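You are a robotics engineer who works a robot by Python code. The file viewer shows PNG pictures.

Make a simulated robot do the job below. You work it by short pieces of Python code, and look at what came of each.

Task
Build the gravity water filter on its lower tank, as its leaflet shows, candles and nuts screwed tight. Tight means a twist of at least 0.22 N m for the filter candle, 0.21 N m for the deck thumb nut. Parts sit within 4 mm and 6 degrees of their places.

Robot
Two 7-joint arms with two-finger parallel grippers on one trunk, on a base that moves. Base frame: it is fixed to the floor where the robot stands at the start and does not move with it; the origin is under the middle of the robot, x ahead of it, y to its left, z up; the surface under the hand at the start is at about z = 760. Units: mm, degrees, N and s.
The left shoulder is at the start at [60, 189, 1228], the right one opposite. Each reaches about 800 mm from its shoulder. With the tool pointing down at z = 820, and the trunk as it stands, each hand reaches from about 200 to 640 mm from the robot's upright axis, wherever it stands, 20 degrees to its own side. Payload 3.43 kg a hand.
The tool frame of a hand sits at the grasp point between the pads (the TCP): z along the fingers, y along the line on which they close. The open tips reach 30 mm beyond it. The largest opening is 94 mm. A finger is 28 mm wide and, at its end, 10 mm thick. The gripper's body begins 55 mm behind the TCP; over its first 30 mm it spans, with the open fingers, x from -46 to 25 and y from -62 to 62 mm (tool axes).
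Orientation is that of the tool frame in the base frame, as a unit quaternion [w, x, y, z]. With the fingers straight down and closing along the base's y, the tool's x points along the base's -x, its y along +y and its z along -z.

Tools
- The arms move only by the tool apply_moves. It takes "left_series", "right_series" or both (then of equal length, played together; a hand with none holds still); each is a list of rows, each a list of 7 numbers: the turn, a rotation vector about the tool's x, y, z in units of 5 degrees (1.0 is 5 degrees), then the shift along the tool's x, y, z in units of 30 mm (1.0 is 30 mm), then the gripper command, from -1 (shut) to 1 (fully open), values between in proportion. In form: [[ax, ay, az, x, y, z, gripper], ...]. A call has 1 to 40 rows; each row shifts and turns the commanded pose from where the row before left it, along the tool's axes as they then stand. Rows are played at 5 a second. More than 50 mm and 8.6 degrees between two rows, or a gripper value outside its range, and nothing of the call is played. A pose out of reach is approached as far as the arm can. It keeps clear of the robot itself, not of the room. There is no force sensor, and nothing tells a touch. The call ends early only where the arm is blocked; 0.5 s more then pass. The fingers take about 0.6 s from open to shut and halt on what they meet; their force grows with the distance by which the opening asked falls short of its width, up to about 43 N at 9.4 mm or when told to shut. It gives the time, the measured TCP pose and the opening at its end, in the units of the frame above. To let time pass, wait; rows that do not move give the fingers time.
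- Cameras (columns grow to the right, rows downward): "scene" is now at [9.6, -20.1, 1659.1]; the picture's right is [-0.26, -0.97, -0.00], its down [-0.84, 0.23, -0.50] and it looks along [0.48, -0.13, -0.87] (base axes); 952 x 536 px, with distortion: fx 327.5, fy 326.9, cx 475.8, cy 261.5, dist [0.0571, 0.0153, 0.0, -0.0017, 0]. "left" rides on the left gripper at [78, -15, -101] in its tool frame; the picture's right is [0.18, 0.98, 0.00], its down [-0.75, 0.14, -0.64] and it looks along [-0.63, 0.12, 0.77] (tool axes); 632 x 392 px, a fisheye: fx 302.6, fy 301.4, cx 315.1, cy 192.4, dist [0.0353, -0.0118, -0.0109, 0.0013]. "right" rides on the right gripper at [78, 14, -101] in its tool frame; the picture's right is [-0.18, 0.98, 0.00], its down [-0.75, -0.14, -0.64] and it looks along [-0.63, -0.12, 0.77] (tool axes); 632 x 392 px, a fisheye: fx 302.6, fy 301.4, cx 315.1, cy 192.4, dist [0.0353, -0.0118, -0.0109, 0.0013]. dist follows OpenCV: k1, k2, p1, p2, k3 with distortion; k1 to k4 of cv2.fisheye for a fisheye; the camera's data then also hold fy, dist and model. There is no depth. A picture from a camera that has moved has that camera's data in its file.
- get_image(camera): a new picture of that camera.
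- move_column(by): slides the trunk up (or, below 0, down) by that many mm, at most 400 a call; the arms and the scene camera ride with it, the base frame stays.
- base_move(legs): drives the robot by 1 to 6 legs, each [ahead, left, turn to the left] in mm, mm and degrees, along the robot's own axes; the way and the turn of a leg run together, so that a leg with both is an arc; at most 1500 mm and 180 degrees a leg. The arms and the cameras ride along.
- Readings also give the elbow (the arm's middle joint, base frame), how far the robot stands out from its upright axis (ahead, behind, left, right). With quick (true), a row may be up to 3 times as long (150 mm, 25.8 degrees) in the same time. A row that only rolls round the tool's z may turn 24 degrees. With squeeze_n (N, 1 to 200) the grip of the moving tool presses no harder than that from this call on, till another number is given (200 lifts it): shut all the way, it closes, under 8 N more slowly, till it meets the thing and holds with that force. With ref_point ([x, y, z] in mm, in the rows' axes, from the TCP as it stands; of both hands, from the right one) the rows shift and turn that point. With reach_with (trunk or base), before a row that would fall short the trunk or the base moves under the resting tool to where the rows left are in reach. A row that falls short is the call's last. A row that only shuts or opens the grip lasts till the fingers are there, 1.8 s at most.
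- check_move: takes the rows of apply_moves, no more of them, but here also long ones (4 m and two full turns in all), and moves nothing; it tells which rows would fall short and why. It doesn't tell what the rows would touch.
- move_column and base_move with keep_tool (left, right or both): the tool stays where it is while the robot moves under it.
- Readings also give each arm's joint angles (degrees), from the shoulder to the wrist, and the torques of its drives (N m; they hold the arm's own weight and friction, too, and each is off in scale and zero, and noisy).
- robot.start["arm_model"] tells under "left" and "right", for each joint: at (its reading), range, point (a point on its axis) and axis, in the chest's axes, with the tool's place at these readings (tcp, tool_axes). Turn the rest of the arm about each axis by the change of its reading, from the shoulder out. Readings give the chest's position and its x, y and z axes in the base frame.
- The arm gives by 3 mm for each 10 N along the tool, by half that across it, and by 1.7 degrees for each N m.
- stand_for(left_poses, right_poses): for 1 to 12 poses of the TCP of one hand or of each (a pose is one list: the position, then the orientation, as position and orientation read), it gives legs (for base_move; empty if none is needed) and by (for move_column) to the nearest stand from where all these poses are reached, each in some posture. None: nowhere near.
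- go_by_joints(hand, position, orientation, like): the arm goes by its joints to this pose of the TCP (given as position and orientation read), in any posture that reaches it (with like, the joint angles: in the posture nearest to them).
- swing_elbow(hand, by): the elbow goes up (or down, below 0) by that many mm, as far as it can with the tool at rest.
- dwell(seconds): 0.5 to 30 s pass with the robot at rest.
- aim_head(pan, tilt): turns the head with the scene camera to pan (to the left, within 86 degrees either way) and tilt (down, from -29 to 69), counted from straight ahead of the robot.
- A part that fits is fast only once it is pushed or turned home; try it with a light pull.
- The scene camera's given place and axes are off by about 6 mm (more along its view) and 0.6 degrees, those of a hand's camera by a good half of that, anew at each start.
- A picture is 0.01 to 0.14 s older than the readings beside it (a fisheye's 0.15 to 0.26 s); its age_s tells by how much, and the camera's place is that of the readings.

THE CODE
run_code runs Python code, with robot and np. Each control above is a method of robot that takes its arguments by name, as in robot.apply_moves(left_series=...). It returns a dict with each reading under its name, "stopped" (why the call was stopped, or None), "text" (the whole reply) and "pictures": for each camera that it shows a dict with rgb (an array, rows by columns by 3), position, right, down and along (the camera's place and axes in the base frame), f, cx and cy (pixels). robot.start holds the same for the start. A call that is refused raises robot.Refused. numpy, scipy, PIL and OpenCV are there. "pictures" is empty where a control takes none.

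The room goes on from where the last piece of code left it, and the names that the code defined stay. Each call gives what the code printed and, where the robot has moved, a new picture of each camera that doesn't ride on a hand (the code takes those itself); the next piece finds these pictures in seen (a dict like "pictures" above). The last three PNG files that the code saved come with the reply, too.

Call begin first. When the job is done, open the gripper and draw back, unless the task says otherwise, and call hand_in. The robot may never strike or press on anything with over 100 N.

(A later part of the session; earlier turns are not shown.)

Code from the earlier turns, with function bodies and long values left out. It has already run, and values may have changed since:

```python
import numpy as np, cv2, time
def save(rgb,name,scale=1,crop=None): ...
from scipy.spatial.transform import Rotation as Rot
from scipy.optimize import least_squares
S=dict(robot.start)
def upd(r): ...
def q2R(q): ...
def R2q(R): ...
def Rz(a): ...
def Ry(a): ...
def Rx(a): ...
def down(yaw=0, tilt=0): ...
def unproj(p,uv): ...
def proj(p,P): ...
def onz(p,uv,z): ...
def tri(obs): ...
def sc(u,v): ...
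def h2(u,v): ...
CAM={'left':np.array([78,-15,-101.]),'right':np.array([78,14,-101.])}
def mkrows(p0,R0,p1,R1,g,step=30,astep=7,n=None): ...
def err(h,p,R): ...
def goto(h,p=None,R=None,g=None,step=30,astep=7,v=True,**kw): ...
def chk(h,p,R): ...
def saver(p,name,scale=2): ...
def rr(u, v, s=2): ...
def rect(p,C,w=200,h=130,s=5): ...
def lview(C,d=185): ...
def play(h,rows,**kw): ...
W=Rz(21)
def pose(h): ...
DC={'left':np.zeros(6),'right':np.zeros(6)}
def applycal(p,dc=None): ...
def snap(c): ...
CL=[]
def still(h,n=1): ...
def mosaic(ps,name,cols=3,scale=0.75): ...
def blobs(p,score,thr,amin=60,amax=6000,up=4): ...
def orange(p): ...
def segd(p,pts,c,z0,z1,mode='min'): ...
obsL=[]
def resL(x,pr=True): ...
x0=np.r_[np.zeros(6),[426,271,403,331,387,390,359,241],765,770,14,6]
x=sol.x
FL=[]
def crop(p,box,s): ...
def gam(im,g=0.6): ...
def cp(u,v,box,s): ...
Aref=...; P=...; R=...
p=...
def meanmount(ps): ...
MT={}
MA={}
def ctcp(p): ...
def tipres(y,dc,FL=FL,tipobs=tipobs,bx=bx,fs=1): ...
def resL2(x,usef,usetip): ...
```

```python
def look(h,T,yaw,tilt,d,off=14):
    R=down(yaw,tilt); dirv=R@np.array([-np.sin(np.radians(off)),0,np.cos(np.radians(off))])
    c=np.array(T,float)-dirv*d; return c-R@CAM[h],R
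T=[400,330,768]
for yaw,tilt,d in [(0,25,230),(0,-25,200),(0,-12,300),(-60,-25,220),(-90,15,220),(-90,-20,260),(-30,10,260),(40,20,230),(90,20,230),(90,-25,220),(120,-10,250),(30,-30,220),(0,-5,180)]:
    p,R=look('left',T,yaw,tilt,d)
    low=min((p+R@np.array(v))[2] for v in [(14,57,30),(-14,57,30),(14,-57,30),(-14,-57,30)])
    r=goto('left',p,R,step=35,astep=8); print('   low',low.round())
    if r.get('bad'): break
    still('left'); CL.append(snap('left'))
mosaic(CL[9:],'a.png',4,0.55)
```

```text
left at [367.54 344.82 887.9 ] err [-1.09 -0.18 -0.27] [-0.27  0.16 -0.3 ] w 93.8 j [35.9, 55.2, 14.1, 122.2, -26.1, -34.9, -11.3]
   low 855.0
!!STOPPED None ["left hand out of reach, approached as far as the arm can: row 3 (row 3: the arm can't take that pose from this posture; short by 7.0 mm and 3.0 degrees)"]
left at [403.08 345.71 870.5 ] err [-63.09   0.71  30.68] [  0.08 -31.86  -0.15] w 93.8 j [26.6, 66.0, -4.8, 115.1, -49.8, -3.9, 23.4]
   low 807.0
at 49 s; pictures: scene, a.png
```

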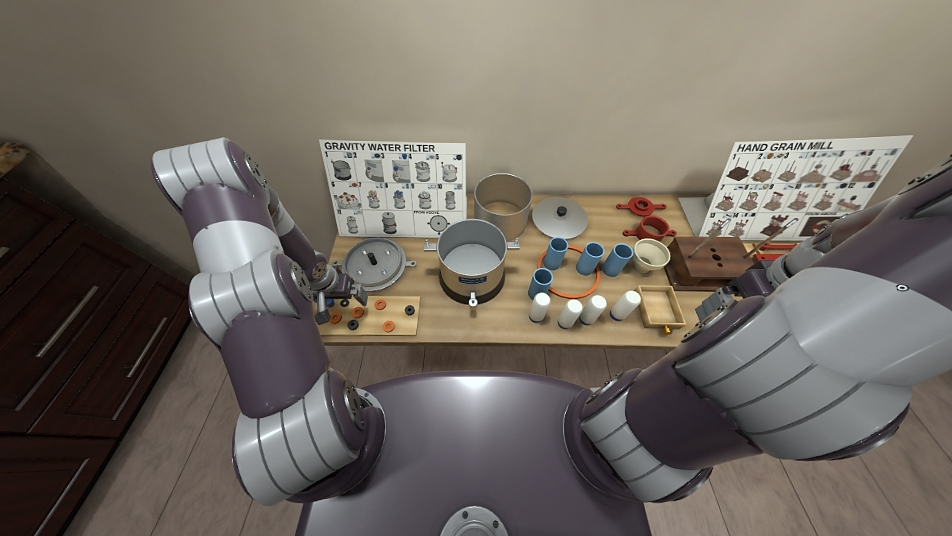

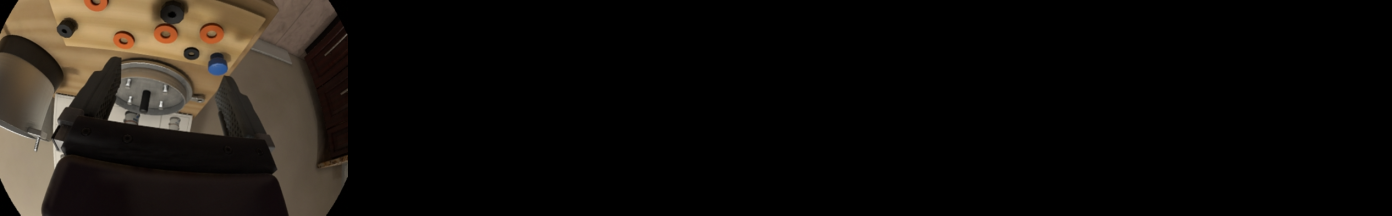

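```python
print(S['chest position'],S['trunk travel left (down, up)'])
def gbj(h,p,R,like=None):
    kw={} if like is None else dict(like=[float(v) for v in like])
    r=upd(robot.go_by_joints(hand=h,position=[float(v) for v in W.T@np.array(p,float)],orientation=[float(v) for v in R2q(W.T@R)],**kw))
    print(h,'gbj',r['stopped'],pose(h)[0],S[h+'_joint angles']); return r
goto('left',pose('left')[0]+[0,0,110])
gbj('left',[420,320,1000],down(0,0),[20,35,20,100,0,30,-20])
r=upd(robot.move_column(by=-80)); print(r['text'])
```

```text
[1.7, 0.4, 1230.7] [-803.0, 187.0]
left at [402.65 346.83 980.7 ] err [-0.43  1.12  0.2 ] [0. 0. 0.] w 93.8 j [26.6, 51.3, -14.2, 127.6, -161.6, -9.3, 135.6]
left gbj None [418.87 319.64 999.5 ] [20.4, 54.5, -27.4, 127.2, 0.2, 25.5, -20.3]
t: 56.0
left_position: [505.9, 147.6, 919.2]
left_orientation: [0.001, 0.181, 0.983, 0.0]
left_gripper_width: 93.8
left_joint angles: [20.3, 53.8, -25.8, 126.7, 0.2, 25.3, -20.2]
left_joint torques: [-1.31, -14.36, -7.13, -1.21, 0.02, -0.15, 0.2]
left_elbow: [356.3, 151.3, 1353.6]
right_position: [80.6, -543.2, 1013.6]
right_orientation: [-0.001, 0.184, 0.983, 0.001]
right_gripper_width: 94.2
right_joint angles: [53.9, 30.7, -12.0, 123.7, 0.0, 37.6, -53.9]
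right_joint torques: [0.16, -10.79, -6.23, -3.75, 0.11, -0.02, -0.01]
right_elbow: [31.7, -356.2, 1413.9]
trunk travel left (down, up): [-709.0, 281.0]
robot x, y, heading: [-0.1, -0.5, -21.2]
stands out: [469.0, 265.0, 383.0, 540.0]
chest position: [1.4, -1.5, 1137.4]
chest axes: [[0.9324, -0.3613, -0.0011], [0.3613, 0.9324, 0.0004], [0.0009, -0.0008, 1.0]]
head pan, tilt: [0.1, 58.1]
at 56 s; pictures: scene
```

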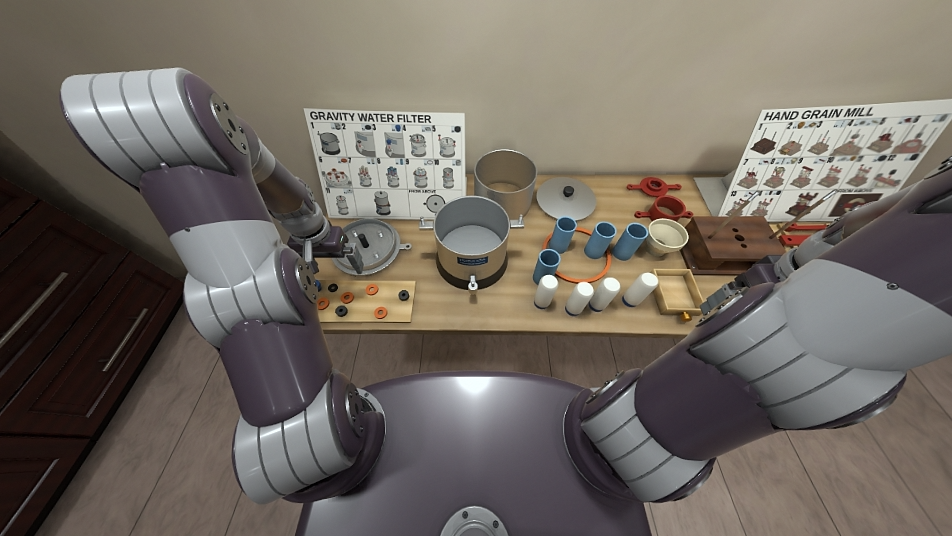

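```python
for h,by in(('left',45),('right',20)):
    r=upd(robot.swing_elbow(hand=h,by=by)); print(r[h+'_joint angles'],pose(h)[0])
T=[400,330,768]
for yaw,tilt,d in [(0,-25,215),(0,-12,300),(-60,-25,220),(-90,15,240),(-90,-20,260),(-30,5,270),(60,15,250),(90,20,240),(90,-25,220),(120,-10,250),(30,-30,220),(0,-5,180)]:
    p,R=look('left',T,yaw,tilt,d)
    r=goto('left',p,R,step=35,astep=8)
    if r.get('bad'): break
    still('left'); CL.append(snap('left'))
mosaic(CL[9:],'a.png',4,0.55)
```

```text
[20.4, 53.7, -25.8, 126.6, 0.2, 25.4, -20.3] [419.5  319.67 919.5 ]
[53.9, 30.8, -11.9, 123.7, 0.0, 37.5, -53.9] [ 270.17 -478.35 1013.1 ]
!!STOPPED None ['left hand out of reach, approached as far as the arm can: row 4 (row 4: joint 6 at its end (1 is at the shoulder); short by 22.0 mm and 6.0 degrees)']
left at [456.17 338.56 872.3 ] err [-12.86  -6.44  17.75] [-0.14 -5.95  0.01] w 93.8 j [18.3, 73.9, -25.6, 94.6, -6.9, 55.5, -13.2]
at 58 s; pictures: scene, a.png
```

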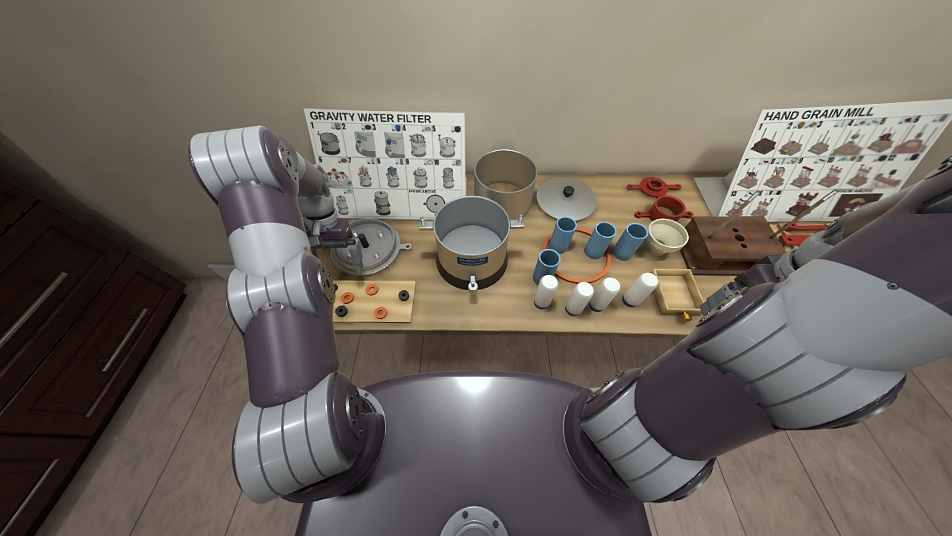

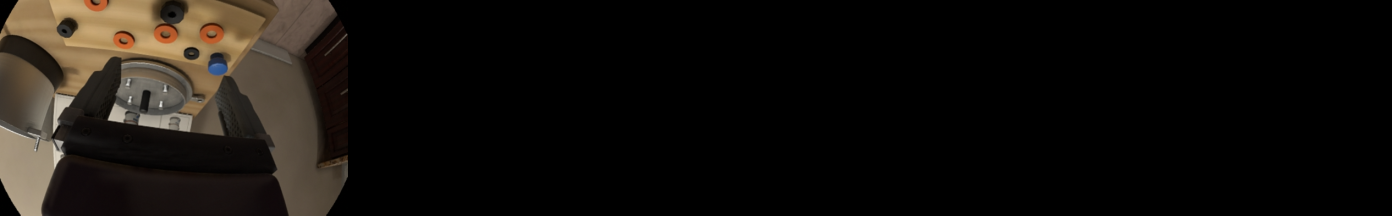

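```python
AM=robot.start['arm_model']
def fk(h,q,chest=None):
    m=AM[h]; P=np.array(m['tcp'],float); R=np.array(m['tool_axes'],float).T
    pts=[np.array(p,float) for p in m['point']]
    for i in range(6,-1,-1):
        a=np.array(m['axis'][i],float);a/=np.linalg.norm(a)
        Q=Rot.from_rotvec(a*np.radians(q[i]-m['at'][i])).as_matrix(); o=np.array(m['point'][i])
        P=o+Q@(P-o);R=Q@R
        for j in range(i+1,7): pts[j]=o+Q@(pts[j]-o)
    C=W@np.array(S['chest position']) if chest is None else chest; A=W@np.array(S['chest axes']).T
    return C+A@P,A@R,[C+A@p for p in pts]
def ik(h,p,R,q0,j3=None):
    rg=np.array(AM[h]['range'])
    def f(q):
        P,Q,_=fk(h,q); return np.r_[P-p,Rot.from_matrix(Q@R.T).as_rotvec(degrees=True)*3,(q[2]-(q0[2] if j3 is None else j3))*0.05]
    s=least_squares(f,np.clip(q0,rg[:,0]+1,rg[:,1]-1),bounds=(rg[:,0],rg[:,1])); return s.x,np.abs(s.fun[:6]).max()
for h in('left','right'):
    P,R,pts=fk(h,S[h+'_joint angles']); print(P-pose(h)[0],Rot.from_matrix(R@pose(h)[1].T).as_rotvec(degrees=True))
for j3 in (-20,0,20,40):
    print(ik('left',np.array([420,320,920.]),down(),[20,35,20,100,0,30,-20],j3))
q,_=ik('left',np.array([420,320,920.]),down(),[20,35,20,100,0,30,-20],25)
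goto('left',[420,320,920],down())
gbj('left',[420,320,925],down(),q)
```

```text
[-0.99  0.77  0.23] [-0.03  0.01  0.11]
[-0.89  1.09  1.61] [-0.07 -0.06  0.04]
(array([ 20.2 ,  51.13, -20.  , 123.68,  -0.1 ,  25.16, -19.93]), np.float64(1.4779288903810084e-12))
(array([ 20.2 ,  40.97,   0.  , 113.6 ,  -0.1 ,  25.4 , -19.94]), np.float64(2.2737367544323206e-13))
(array([ 20.2 ,  30.53,  20.  , 101.73,  -0.09,  27.7 , -19.94]), np.float64(3.240074875066057e-12))
(array([ 20.2 ,  19.98,  40.  ,  88.02,  -0.08,  31.97, -19.96]), np.float64(1.1368683772161603e-13))
left at [419.8  320.85 920.7 ] err [-0.2   0.85  0.7 ] [ 0.15 -0.2   0.02] w 93.8 j [20.6, 52.9, -24.0, 125.8, 0.1, 25.0, -20.5]
left gbj None [420.76 319.19 926.3 ] [20.3, 52.3, -27.5, 127.3, 0.2, 27.7, -20.3]
at 61 s; pictures: scene
```

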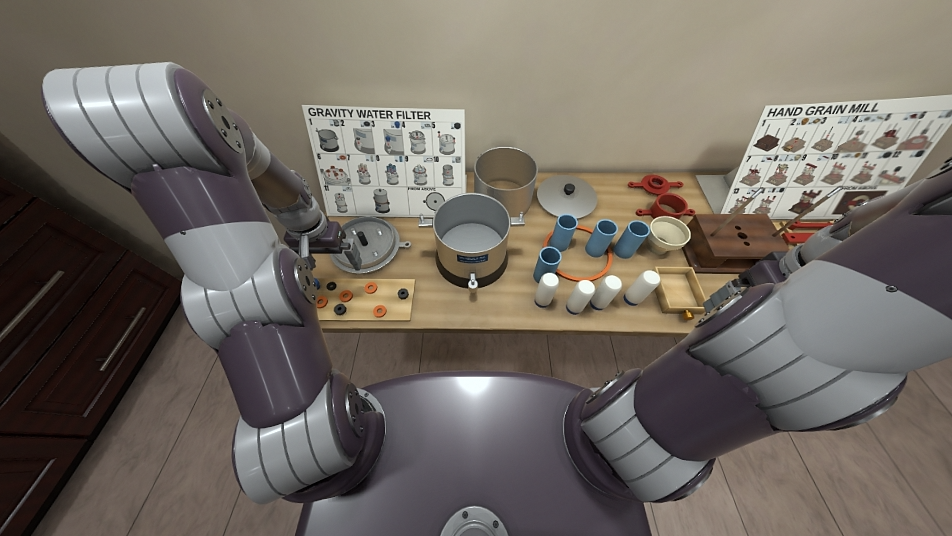

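```python
r=upd(robot.swing_elbow(hand='left',by=-15)); print(r['left_joint angles'],pose('left')[0],r['left_elbow'])
T=[400,330,768]
for yaw,tilt,d in [(0,-18,215),(0,-12,280),(-60,-25,220),(-90,15,240),(-90,-20,260),(-30,5,270),(60,15,250),(90,20,240),(90,-25,220),(120,-10,250),(30,-20,220),(0,-5,180)]:
    p,R=look('left',T,yaw,tilt,d)
    r=goto('left',p,R,step=35,astep=8)
    still('left'); CL.append(snap('left'))
mosaic(CL[9:],'a.png',4,0.55)
```

```text
[20.3, 50.8, -27.5, 127.3, 0.2, 29.2, -20.3] [420.76 319.19 926.4 ] [341.5, 152.4, 1350.9]
left at [455.72 346.43 860.1 ] err [-2.25  1.43 -2.22] [0.1  0.5  0.09] w 93.8 j [19.1, 72.6, -23.8, 94.1, -7.2, 54.7, -13.7]
left at [445.42 344.51 933.6 ] err [-0.1  -0.49  0.78] [ 0.03 -0.2   0.03] w 93.8 j [20.4, 58.2, -22.1, 104.8, -5.2, 50.1, -16.4]
left at [449.18 276.11 860.5 ] err [ 1.2  -0.78  1.04] [-0.49  0.38 -0.24] w 93.8 j [2.1, 64.5, -15.0, 105.8, -33.2, 42.3, -34.0]
left at [415.39 344.33 899.9 ] err [ 0.39 -0.54 -0.64] [ 0.43 -0.28  0.18] w 93.8 j [30.8, 54.0, -14.0, 113.5, 22.1, 35.8, -139.4]
left at [413.6  262.77 904.8 ] err [-1.4  -1.3  -0.19] [-0.06  0.18 -0.23] w 93.8 j [1.0, 46.6, -9.0, 125.2, -51.0, 25.9, -43.3]
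left at [407.5  345.37 931.7 ] err [1.21 1.68 2.23] [-0.05 -0.3   0.13] w 93.8 j [26.9, 42.6, -10.1, 122.4, 11.5, 22.4, -67.1]
left at [376.57 319.9  906.7 ] err [-0.58 -0.52 -2.58] [-0.03  0.29  0.02] w 93.8 j [16.7, 13.1, 40.4, 108.2, -54.0, 12.6, 95.8]
left at [384.46 301.29 897.4 ] err [-0.54 -2.34 -1.34] [ 0.49 -0.09 -0.05] w 93.8 j [7.8, 12.1, 50.6, 94.8, -48.0, 27.8, 126.3]
left at [385.98 401.7  860.5 ] err [0.98 1.72 1.04] [-0.6   0.11  0.18] w 93.8 j [43.1, 46.8, 22.9, 80.2, 24.1, 50.8, 28.4]
left at [364.87 358.47 902.4 ] err [-1.22 -0.26 -1.98] [ 0.08 -0.   -0.12] w 93.8 j [35.2, 25.7, 28.2, 104.5, 25.0, 24.4, 61.8]
!!STOPPED None ['left hand out of reach, approached as far as the arm can: row 11 (row 11: joint 6 at its end (1 is at the shoulder); short by 3.0 mm and 3.0 degrees)']
left at [435.87 371.9  869.7 ] err [-10.1   -1.96   4.49] [ 1.43 -0.25 10.32] w 93.8 j [27.7, 56.7, 8.1, 78.0, 3.9, 55.7, 10.1]
left at [439.42 344.24 839.4 ] err [-1.32 -0.76  1.03] [-0.15  0.22  0.12] w 93.8 j [21.8, 49.4, 16.1, 89.3, -3.6, 30.0, -18.4]
at 90 s; pictures: scene, a.png
```

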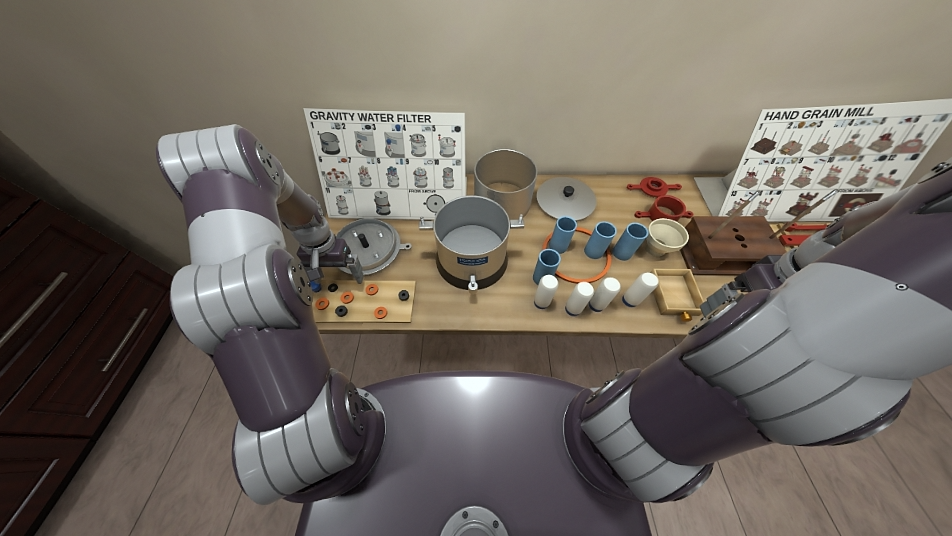

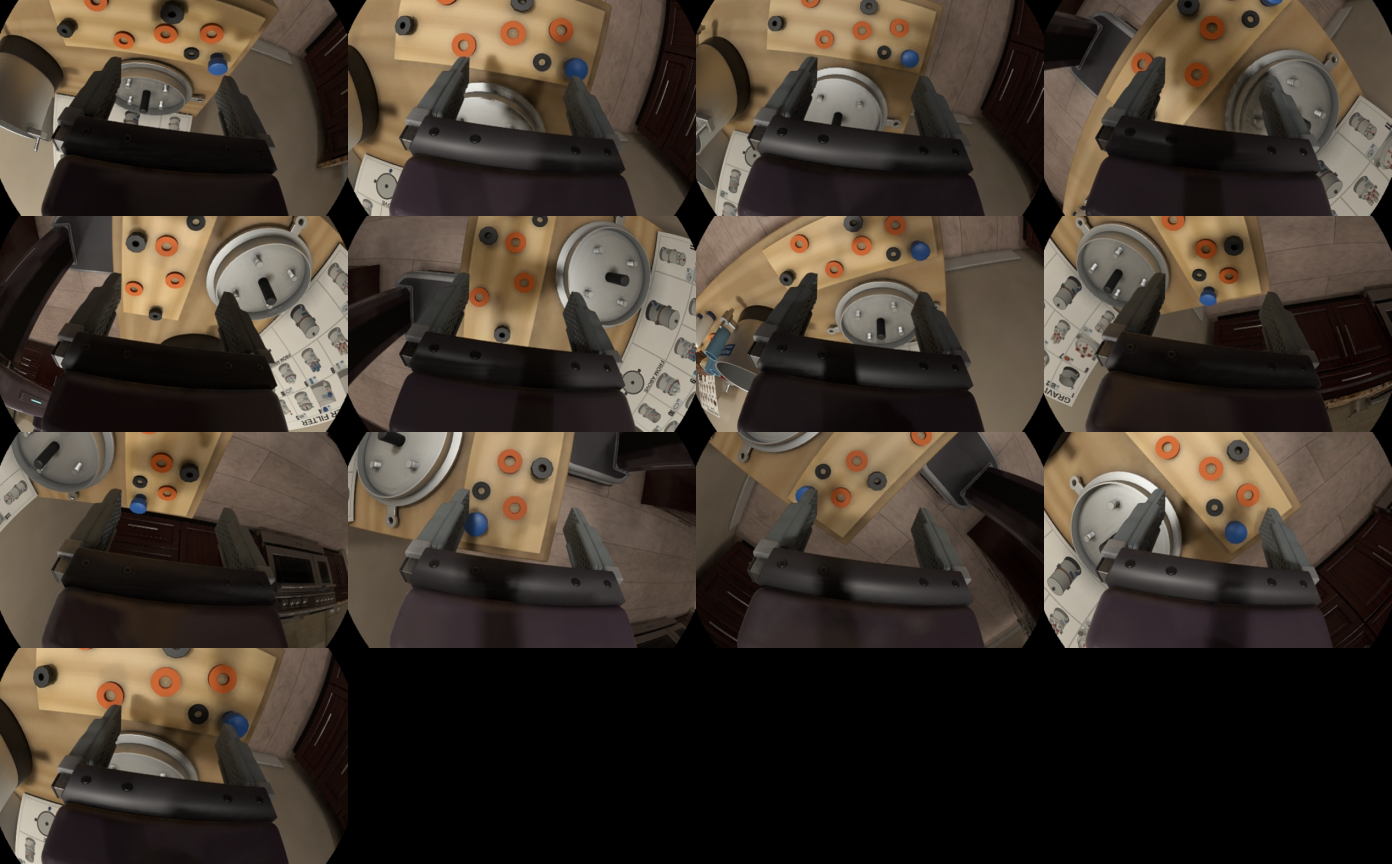

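```python
MT['left'],MA['left']=meanmount(CL+FL[:1]); print(MT)
O0=np.array([[427,272],[403,332],[386,392],[359,239.]])
obsL=[]
for i,p in enumerate(CL):
    o=orange(p)
    for b in blobs(p,o,0.33,150):
        if b['edge'] or abs(b['fill']-1)>0.004 or b['hole'] is None: continue
        X=onz(p,b['c'],768); k=np.argmin(np.linalg.norm(O0-X[:2],axis=1))
        if np.linalg.norm(O0[k]-X[:2])<25: obsL.append((i,k,b))
print(len(obsL))
def fused(p,w=0.5):
    q=dict(p); P,R=p['tcp']; h=p['cam']
    q['P0']=p['P0']*(1-w)+w*(P+p['A0']@MA[h].T@MT[h]); return q
def resL3(x,usetip,CLs,usef):
    dc=x[:6]; C=x[6:14].reshape(4,2); z0,z1,ro,ri=x[14:18]; fs=1+x[18]*0.01; tip=x[19:22]; nz=x[22:].reshape(-1,3); out=[]
    ps=[dict(applycal(p,dc)) for p in CLs]
    for p,n in zip(ps,nz): p['f']*=fs;p['fy']*=fs; p['position']=p['position']+n
    for i,k,b in obsL:
        out.append((segd(ps[i],b['pts'][::len(b['pts'])//24][:24],C[k],z0,z1)-ro)/0.15/np.sqrt(8))
    out.append(dc[:3]/3.5); out.append(dc[3:]/0.4); out.append([x[18]/(1 if usef else 1e-3),ri-6.8])
    out.append(tipres(tip,dc,fs=fs)/0.5); out.append((tip-[14,0,30])/(np.array([.5,.1,.1]) if usetip else 100)); out.append(nz.ravel()/0.6)
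    return np.concatenate(out)
for w,usetip,usef in [(0,0,0),(0.5,0,0),(0.5,1,0),(0.5,0,1)]:
    sol=least_squares(resL3,np.r_[x0,0,14,0,30,np.zeros(3*len(CL))],args=(usetip,[fused(p,w) for p in CL],usef)); y=sol.x
    print(w,usetip,'cost',sol.cost.round(1),y[:6],y[6:14],y[14:22],'noise',y[22:].reshape(-1,3).std(0)); print('  sd',np.sqrt(np.diag(np.linalg.inv(sol.jac.T@sol.jac)))[:22])
```

```text
{'left': array([  77.85,  -14.46, -101.19])}
56
0 0 cost 164.5 [ 1.66  1.64 -1.36 -0.04  0.1  -0.19] [426.57 273.32 403.15 332.26 386.62 390.85 360.21 240.26] [769.28 774.02  15.53   6.8   -0.    14.54  -0.22  28.69] noise [0.62 0.55 0.46]
  sd [0.4  0.63 1.06 0.08 0.11 0.11 0.23 0.29 0.15 0.15 0.22 0.34 0.31 0.43 0.55 0.55 0.07 1.   0.   0.41 0.22 1.22]
0.5 0 cost 154.7 [ 1.79  1.32 -0.78 -0.05  0.09 -0.21] [426.79 273.48 403.36 332.42 386.82 390.99 360.43 240.37] [768.66 773.41  15.53   6.8   -0.    14.41  -0.1   29.33] noise [0.44 0.45 0.44]
  sd [0.4  0.63 1.06 0.08 0.11 0.11 0.23 0.29 0.15 0.15 0.22 0.34 0.31 0.43 0.55 0.55 0.07 1.   0.   0.41 0.22 1.22]
0.5 1 cost 155.0 [ 1.85  1.13 -0.24 -0.04  0.08 -0.22] [426.74 273.6  403.35 332.42 386.84 390.86 360.51 240.56] [768.59 773.33  15.5    6.8   -0.    14.18  -0.01  30.  ] noise [0.45 0.47 0.45]
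  sd [0.3  0.36 0.41 0.08 0.11 0.1  0.2  0.21 0.15 0.14 0.21 0.23 0.27 0.29 0.5  0.49 0.04 1.   0.   0.23 0.09 0.1 ]
0.5 0 cost 154.6 [ 1.76  1.33 -0.51 -0.07  0.1  -0.21] [426.83 273.41 403.36 332.43 386.79 391.08 360.37 240.26] [768.66 773.42  15.55   6.8   -0.23  14.39  -0.1   29.21] noise [0.44 0.44 0.44]
  sd [0.4  0.63 1.17 0.1  0.11 0.11 0.24 0.31 0.15 0.15 0.22 0.38 0.32 0.47 0.55 0.55 0.08 1.   0.42 0.41 0.22 1.24]
at 90 s; pictures: none, as the robot has not moved
```

```python
DC['left']=np.array([1.83,1.18,-0.35,-0.04,0.08,-0.22])
_snap=snap
def snap(c,wait=True):
    if c in DC and wait: upd(robot.dwell(seconds=0.5))
    p=_snap(c)
    if c in MT: p=applycal(fused(p))
    if c in MT: p['est']=ctcp(p)
    return p
CL=[applycal(fused(p)) for p in CL]
for p in CL: p['est']=ctcp(p)
goto('left',[400,300,930],down())
TK=[]
for p,yaw,tilt in [([380,150,1000],-30,0),([460,30,1000],0,0),([560,20,1010],0,-5),([540,130,1010],-90,0),([530,30,1020],-90,0)]:
    r=goto('left',p,down(yaw,tilt),step=35,astep=8)
    if r.get('bad'): break
    TK.append(snap('left'))
mosaic(TK,'a.png',2,1.1)
```

```text
left at [400.57 300.62 929.1 ] err [ 0.57  0.62 -0.9 ] [ 0.09  0.13 -0.09] w 93.8 j [18.4, 27.0, 18.7, 109.1, -0.2, 25.1, -18.2]
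left at [379.53 150.62 998.3 ] err [-0.47  0.62 -1.7 ] [ 0.11 -0.01  0.07] w 93.8 j [-6.7, 12.9, 16.2, 118.1, -0.2, 32.6, -22.9]
left at [ 460.66   29.12 1001.6 ] err [ 0.66 -0.88  1.6 ] [ 0.06 -0.34  0.13] w 93.8 j [-21.5, 30.4, 10.1, 94.0, -0.1, 45.1, 21.8]
!!STOPPED None ['left hand out of reach, approached as far as the arm can: row 2 (row 2: joint 6 at its end (1 is at the shoulder); short by 20.0 mm and 1.0 degrees)']
left at [ 507.1    24.78 1003.8 ] err [-52.9    4.78  -6.2 ] [-0.17 -2.82  0.03] w 93.8 j [-19.5, 40.8, 5.3, 80.2, 1.1, 55.7, 19.0]
at 98 s; pictures: scene, a.png
```

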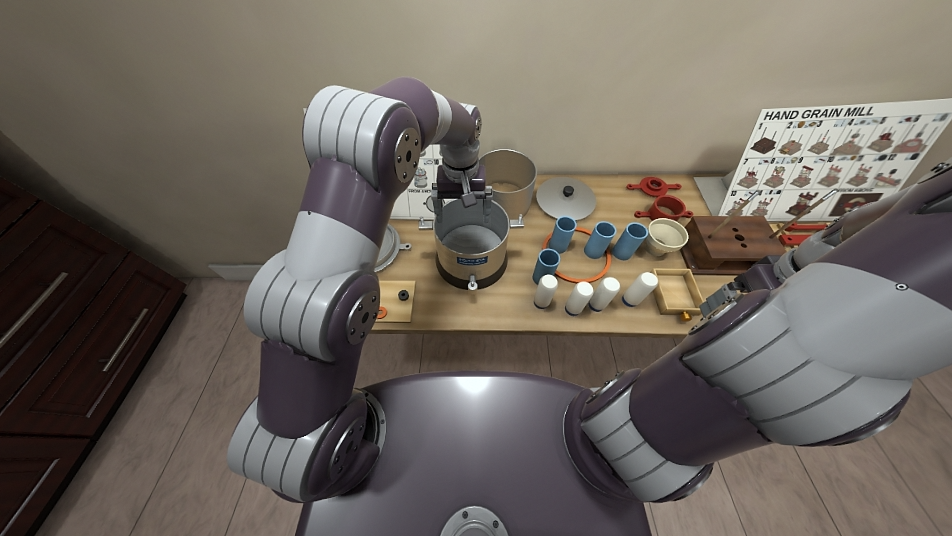

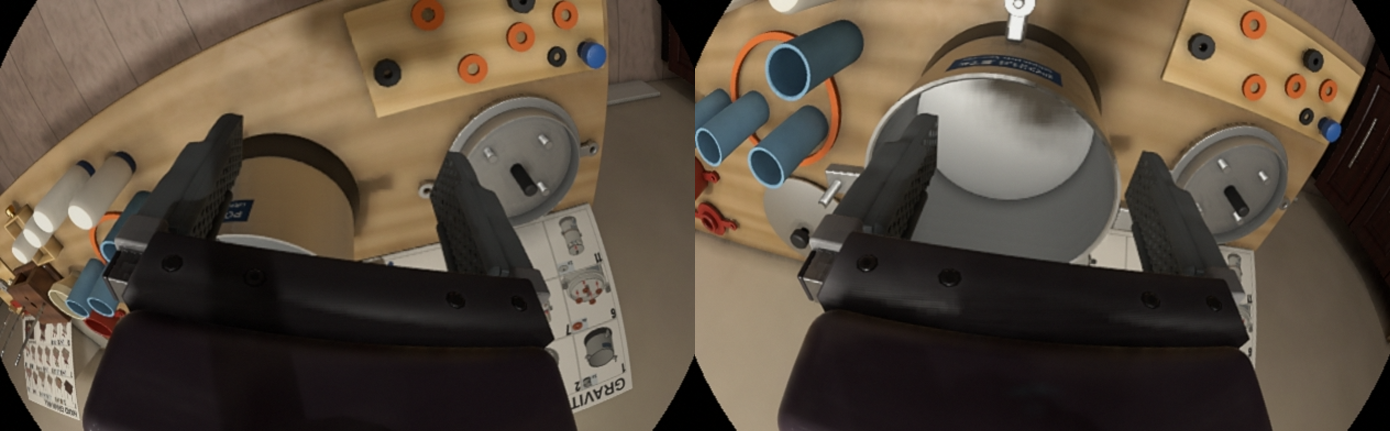

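```python
def trunk(z,keep=None):
    by=z-S['chest position'][2]
    if abs(by)<8: return
    kw={} if keep is None else dict(keep_tool=keep)
    r=upd(robot.move_column(by=float(by),**kw)); print('trunk',S['chest position'][2],r['stopped'],pose('left')[0],pose('right')[0])
trunk(1240,'left')
for p,yaw,tilt in [([560,20,1010],0,0),([600,20,1050],0,0),([540,130,1010],-90,0),([530,30,1020],-90,0),([530,-50,1000],-90,0),([530,40,1020],0,0),([530,70,1000],90,0),([530,-30,1020],90,0)]:
    r=goto('left',p,down(yaw,tilt),step=35,astep=8)
    if r.get('bad'): break
    TK.append(snap('left'))
mosaic(TK[2:6],'a.png',2,1.1); mosaic(TK[6:],'b.png',2,1.1)
```

```text
trunk 1239.4 None [ 507.49   24.6  1003.6 ] [ 270.36 -479.13 1114.7 ]
left at [ 558.37   18.75 1012.3 ] err [-1.63 -1.25  2.3 ] [0.11 0.02 0.02] w 93.8 j [-18.4, 61.4, -1.0, 69.4, 0.1, 50.2, 18.5]
!!STOPPED None ['left hand out of reach, approached as far as the arm can: row 1 (row 1: joint 6 at its end (1 is at the shoulder); short by 5.0 mm and 0.0 degrees)']
left at [ 575.31   20.65 1026.4 ] err [-24.69   0.65 -23.6 ] [0.11 0.02 0.02] w 93.8 j [-17.9, 63.7, -3.1, 64.2, 0.0, 55.2, 18.0]
Traceback (most recent call last):
  File "code25", line 12, in <module>
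    mosaic(TK[2:6],'a.png',2,1.1); mosaic(TK[6:],'b.png',2,1.1)
                                   ~~~~~~^^^^^^^^^^^^^^^^^^^^^^
  File "code11", line 12, in mosaic
    save(np.vstack([np.hstack(ims[i:i+cols]) for i in range(0,len(ims),cols)]),name)
         ~~~~~~~~~^^^^^^^^^^^^^^^^^^^^^^^^^^^^^^^^^^^^^^^^^^^^^^^^^^^^^^^^^^^^
ValueError: need at least one array to concatenate
at 104 s; pictures: scene, a.png
```

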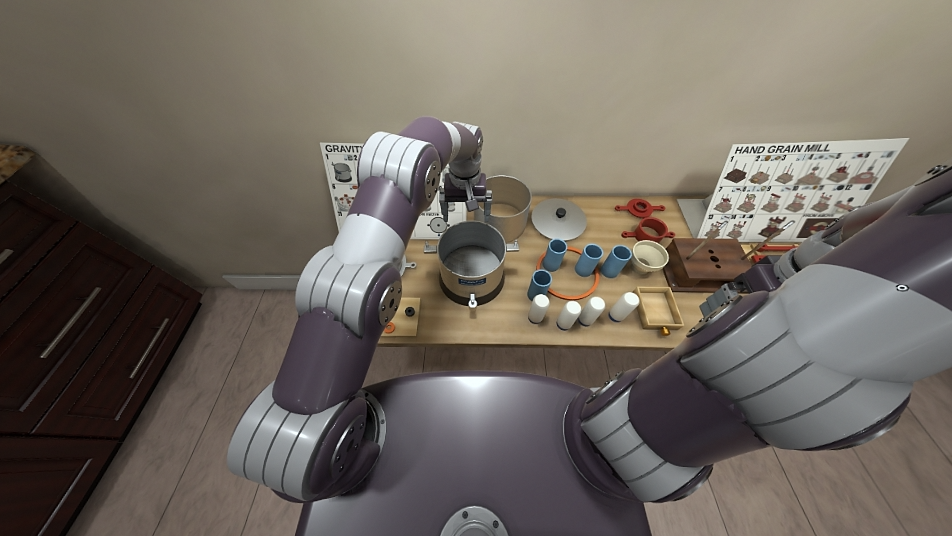

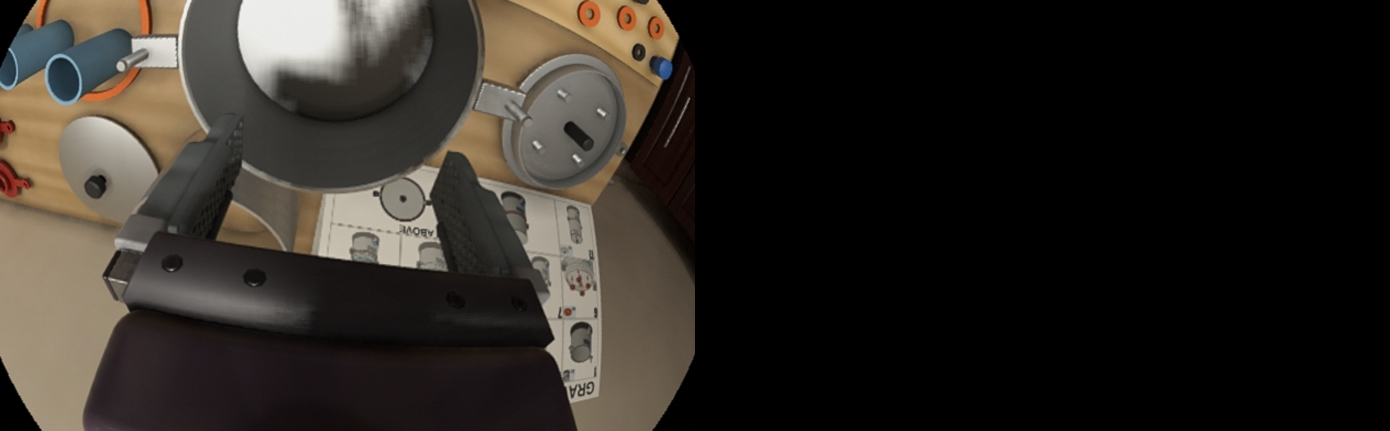

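```python
for p,yaw,tilt in [([530,130,1000],-90,0),([520,20,1000],-90,0),([520,-40,990],-90,0),([500,40,1030],0,0),([520,70,990],90,0),([520,-20,1010],90,0)]:
    r=goto('left',p,down(yaw,tilt),step=35,astep=8)
    if r.get('bad'): break
    TK.append(snap('left'))
mosaic(TK[3:],'a.png',2,1.1)
```

```text
left at [530.71 130.13 998.5 ] err [ 0.71  0.13 -1.5 ] [-0.25  0.04 -0.1 ] w 93.8 j [-6.7, 51.0, 6.7, 83.7, 0.5, 38.5, -83.6]
left at [ 520.35   18.72 1000.1 ] err [ 0.35 -1.28  0.1 ] [ 0.09 -0.06  0.06] w 93.8 j [-19.9, 53.3, 5.8, 79.3, -0.1, 41.5, -69.8]
left at [519.62 -39.08 990.7 ] err [-0.38  0.92  0.7 ] [0.16 0.03 0.06] w 93.8 j [-26.1, 59.1, 3.9, 71.6, -0.1, 45.4, -63.6]
left at [ 498.58   39.18 1030.4 ] err [-1.42 -0.82  0.4 ] [ 0.15 -0.2   0.02] w 93.8 j [-18.5, 44.4, 9.0, 86.1, -0.3, 40.2, 19.0]
left at [520.8   70.31 989.2 ] err [ 0.8   0.31 -0.8 ] [-0.15  0.38 -0.03] w 93.8 j [-13.9, 50.9, 10.5, 80.2, 0.6, 38.7, 103.7]
left at [ 520.27  -19.01 1010.5 ] err [0.27 0.99 0.5 ] [0.   0.   0.32] w 93.8 j [-24.1, 53.8, 7.3, 73.2, 0.0, 45.5, 114.5]
at 119 s; pictures: scene, a.png
```

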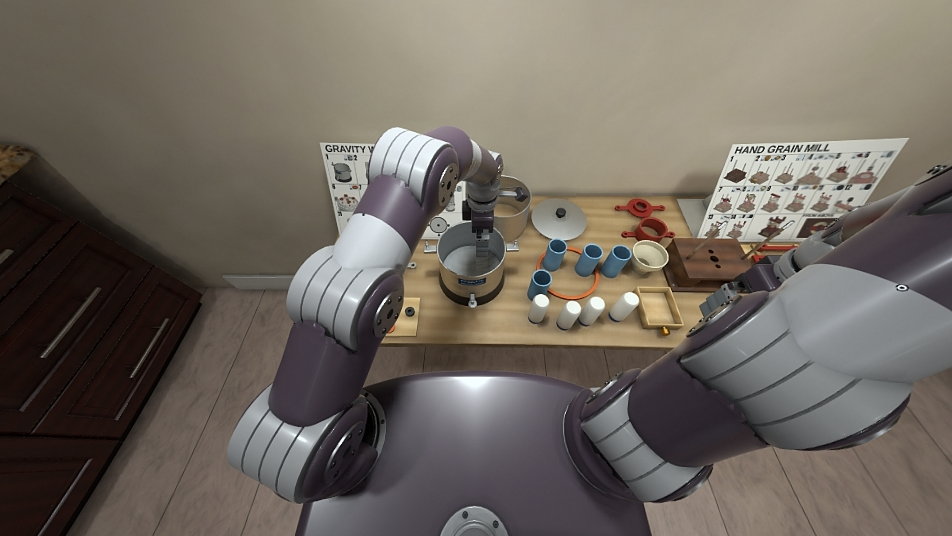

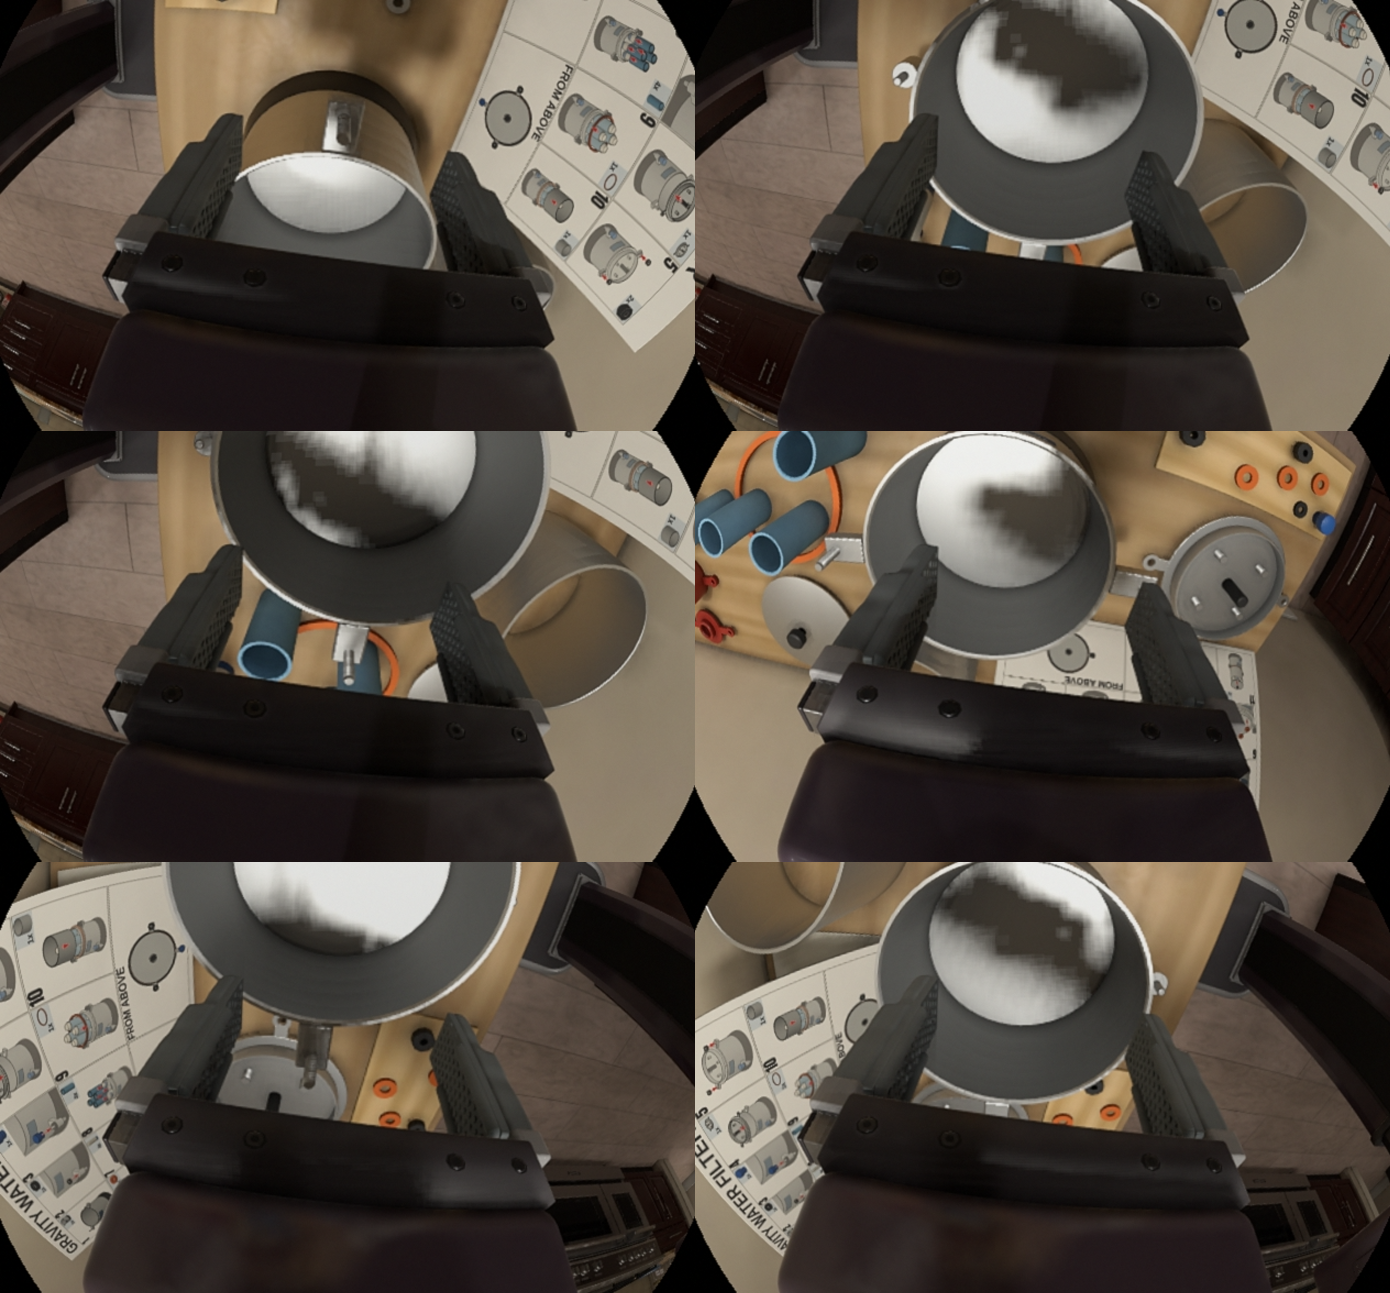

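```python
from scipy.ndimage import map_coordinates, gaussian_filter
def gmask(p):
    m=np.zeros(p['rgb'].shape[:2],np.uint8)
    if p['cam'] not in MT: return m
    if 'mask' in p: return p['mask']
    P,R=ctcp(p); w=p['w']/2
    def box(x0,x1,y0,y1,z0,z1):
        pts=np.array([[a,b,c] for a in np.linspace(x0,x1,3) for b in np.linspace(y0,y1,5) for c in np.linspace(z0,z1,3)])
        uv=proj(p,P+pts@R.T); cv2.fillConvexPoly(m,cv2.convexHull(np.round(uv).astype(np.int32)),1)
    for s in(-1,1):
        box(-15,15,s*(w-0.5),s*(w+11),8,30.5); box(-15,15.5,s*(w-1),s*(w+17),-50,10)
    cv2.fillPoly(m,[np.array([[85,205],[520,205],[560,391],[60,391]]) if p['cam']=='left' else np.array([[130,235],[530,200],[570,391],[100,391]])],1)
    if p['cam']=='left': cv2.fillPoly(m,[np.array([[85,205],[195,205],[195,216],[400,243],[520,243],[520,205]])],0); box(-15,15.5,(w-1),(w+17),-50,10); box(-15,15.5,-(w-1),-(w+17),-50,10)
    p['mask']=cv2.dilate(m,np.ones((3,3),np.uint8)); return p['mask']
def circ(c,r,a=None,n=None):
    if a is None: a=np.linspace(0,2*np.pi,120,endpoint=False)
    pts=np.c_[np.cos(a),np.sin(a),0*a]*r
    if n is not None: pts=pts@n.T
    return np.array(c,float)+pts
def edges(p,pts,pts_out,L=4,pol=0,img=None,thr=4):
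    u=proj(p,pts); v=proj(p,pts_out)
    t=np.gradient(u,axis=0); n=np.c_[t[:,1],-t[:,0]]; n/=np.linalg.norm(n,axis=1,keepdims=True)+1e-9
    n*=np.where(((v-u)*n).sum(1)<0,-1,1)[:,None]
    s=np.arange(-L,L+.01,.25); X=u[:,None,:]+n[:,None,:]*s[None,:,None]
    im=p['rgb'].astype(float) if img is None else img
    if im.ndim==2: im=im[...,None]
    prof=np.stack([map_coordinates(im[...,k],[X[...,1],X[...,0]],order=3,mode='nearest') for k in range(im.shape[2])],-1)
    g=np.gradient(gaussian_filter(prof,(0,1.5,0)),0.25,axis=1)
    g=np.linalg.norm(g,axis=2)/np.sqrt(im.shape[2]) if pol==0 else pol*g.mean(2)
    k=g.argmax(1); ok=(k>0)&(k<len(s)-1); k=np.clip(k,1,len(s)-2); i=np.arange(len(k))
    a,b,c=g[i,k-1],g[i,k],g[i,k+1]; d=s[k]+0.25*0.5*(a-c)/np.minimum(a-2*b+c,-1e-9)
    e=u+n*d[:,None]; H,Wd=im.shape[:2]
    ok&=(b>thr)&(u[:,0]>3)&(u[:,0]<Wd-4)&(u[:,1]>3)&(u[:,1]<H-4)
    m=gmask(p); ok&=m[np.clip(u[:,1].round().astype(int),0,H-1),np.clip(u[:,0].round().astype(int),0,Wd-1)]==0
    return e,n,ok
def fitcirc(ps,model,x0,Ls=(6,3,2),prior=None,noise=0,verbose=True):
    # model(x,p)-> list of (pts,pts_out,pol[,img])
    x=np.array(x0,float); nx=len(x); nz=np.zeros((len(ps),3))
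    for L in Ls:
        E=[[edges(p,m[0]-nz[i],m[1]-nz[i],L,m[2],*m[3:]) for m in model(x,p)] for i,p in enumerate(ps)]
        def f(y):
            o=[]; z=y[nx:].reshape(-1,3) if noise else nz
            for i,p in enumerate(ps):
                for m,(e,n,ok) in zip(model(y[:nx],p),E[i]):
                    o.append((((proj(p,m[0]-z[i])-e)*n).sum(1))[ok]/0.5)
            if prior is not None: o.append(prior(y[:nx]))
            if noise: o.append(z.ravel()/noise)
            return np.concatenate(o)
        s=least_squares(f,np.r_[x,nz.ravel()] if noise else x,loss='cauchy',f_scale=1.5); x=s.x[:nx]
        if noise: nz=s.x[nx:].reshape(-1,3)
    if verbose: print('fit',x,'n',len(s.fun),'med px',(np.median(np.abs(s.fun))*0.5).round(2),'inl',(np.abs(s.fun)<1.5).mean().round(2))
    fitcirc.nz=nz
    return x
def draw(p,curves,s=2,box=None,g=1.0,col=(0,255,0),dots=True):
    if box is None: box=(0,0,p['rgb'].shape[1],p['rgb'].shape[0])
    box=[int(v) for v in box]
    pad=400; big=cv2.copyMakeBorder(p['rgb'],pad,pad,pad,pad,cv2.BORDER_CONSTANT)
    im=cv2.resize(big[box[1]+pad:box[3]+pad,box[0]+pad:box[2]+pad],None,fx=s,fy=s,interpolation=cv2.INTER_CUBIC)
    if g!=1: im=gam(im,g)
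    im=np.ascontiguousarray(im)
    cols=[(0,255,0),(255,0,255),(0,255,255),(255,255,0),(255,0,0)]
    for j,c in enumerate(curves):
        uv=(proj(p,c)-box[:2]+.5)*s-.5
        for u in uv:
            if abs(u).max()<1e4: cv2.circle(im,(int(round(u[0]*8)),int(round(u[1]*8))),8,cols[j%5],-1,cv2.LINE_AA,3)
    return im
def zoom(p,P,curves=(),half=30,size=420,g=0.8):
    u=proj(p,P)[0]; u=np.clip(np.round(u),-200,[800,600]).astype(int)
    return draw(p,curves,size/(2*half),(u[0]-half,u[1]-half,u[0]+half,u[1]+half),g)
def tile(ims,name,cols=3):
    ims=list(ims)
    while len(ims)%cols: ims.append(ims[0]*0)
    save(np.vstack([np.hstack(ims[i:i+cols]) for i in range(0,len(ims),cols)]),name)
def m2(u,v,col,row,s=1.1): return ((u-col*695+.5)/s-.5,(v-row*431+.5)/s-.5)
SR,e=tri([(TK[2],m2(122,66,0,0)),(TK[5],m2(349,680,0,1)),(TK[6],m2(820,567,1,1))]);print(SR,e)
SL,e=tri([(TK[2],m2(526,119,0,0)),(TK[3],m2(342,127,0,0)),(TK[7],m2(309,1082,0,2))]);print(SL,e)
print(tri([(TK[4],m2(897,82,1,0)),(TK[8],m2(1163,992,1,2)),(TK[1],m2(1019,2,1,0))]))
c=(SL+SR)/2
def mrim(x,p): return [(circ(x[:3],x[3]),circ(x[:3],x[3]+1),1)]
xr=fitcirc(TK[1:],mrim,[c[0],c[1],912,83],(12,8,4,2))
tile([draw(p,[circ(xr[:3],xr[3])],1.1) for p in TK[1:7]],'a.png',2)
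```

```text
[ 536.91 -112.22  945.73] [0.7554913271633732, 0.6277138570376809, 0.7172690557636048]
[530.5  129.64 937.51] [2.2549943236408465, 1.991360315936354, 0.7489285888779621]
(array([404.03,   2.75, 850.15]), [1.7239778102032721, 0.6747686995912825, 1.4228251352399885])
fit [534.02   5.5  914.96  91.73] n 544 med px 0.64 inl 0.55
at 119 s; pictures: a.png
```

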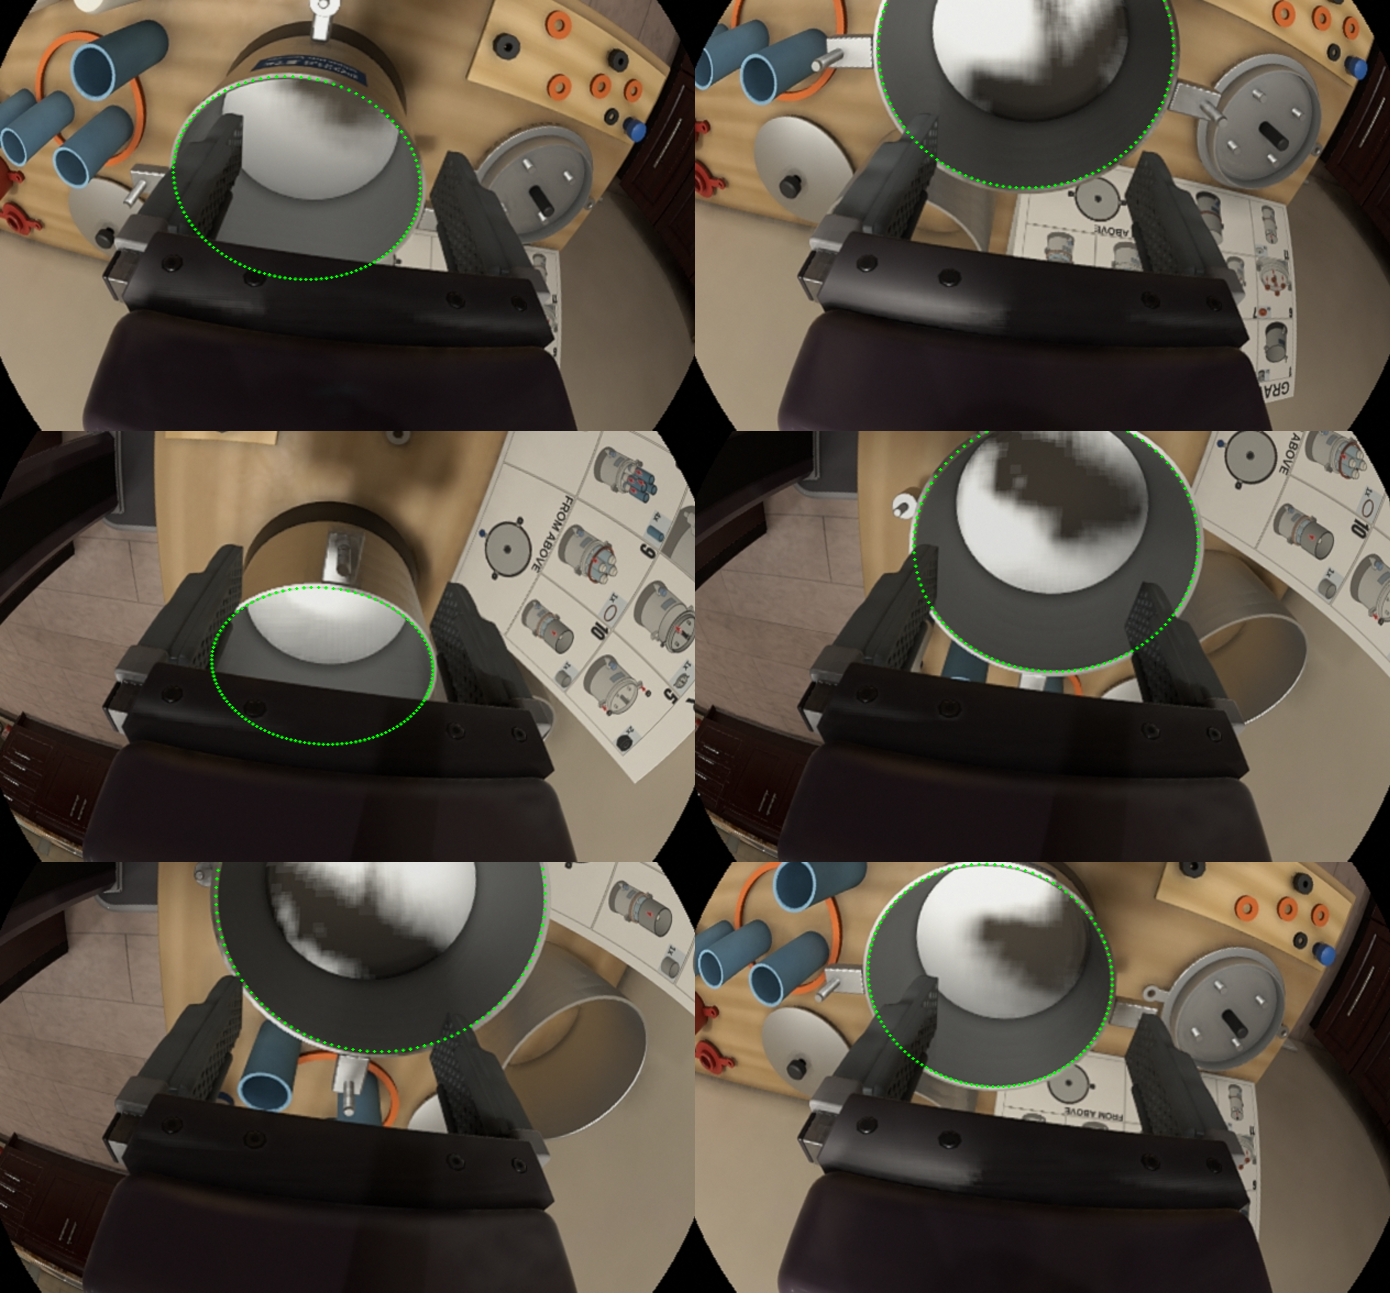

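```python
xr=fitcirc(TK[2:],mrim,xr,(4,2,2),noise=0.45); print(fitcirc.nz)
goto('left',[440,40,1000],down(0),step=35,astep=8)
TP=[]
for p,yaw,tilt in [([370,20,940],0,0),([385,10,915],0,0),([375,50,915],-60,0),([370,-10,925],50,0),([340,20,900],0,20)]:
    r=goto('left',p,down(yaw,tilt),step=35,astep=8) if tilt==0 else None
    if r is None: continue
    if r.get('bad'): break
    TP.append(snap('left'))
tile([zoom(p,[404,3,840],half=50,size=600) for p in TP],'a.png',2); mosaic(TP,'b.png',2,1.1)
```

```text
fit [534.18   5.4  914.89  91.75] n 518 med px 0.35 inl 0.75
[[-0.1   0.48 -0.72]
 [ 0.23 -0.2   1.09]
 [ 0.58 -0.09  0.2 ]
 [-0.37  3.13  1.41]
 [-0.12  1.03  0.14]
 [ 2.3  -0.86 -0.24]
 [-0.26 -0.18 -0.63]]
left at [440.22  41.63 999.7 ] err [ 0.22  1.63 -0.3 ] [ 0.4  -0.28 -0.2 ] w 93.8 j [-21.3, 37.2, 18.5, 96.4, -0.7, 27.6, 21.9]
left at [369.55  18.68 940.5 ] err [-0.45 -1.32  0.5 ] [-0.38  0.16  0.02] w 93.8 j [-28.1, 38.2, 26.2, 102.7, 2.0, 12.8, 26.3]
left at [385.98  10.2  914.5 ] err [ 0.98  0.2  -0.5 ] [0.11 0.02 0.02] w 93.8 j [-28.7, 44.4, 25.5, 96.7, -0.7, 13.4, 29.5]
left at [374.36  50.51 914.9 ] err [-0.64  0.51 -0.1 ] [-0.11  0.04  0.08] w 93.8 j [-23.4, 41.2, 28.4, 101.5, 0.6, 9.0, -36.8]
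left at [370.06 -11.66 924.3 ] err [ 0.06 -1.66 -0.7 ] [ 0.09  0.07 -0.04] w 93.8 j [-32.5, 41.9, 26.7, 97.0, -0.4, 14.3, 83.0]
at 130 s; pictures: scene, a.png, b.png
```

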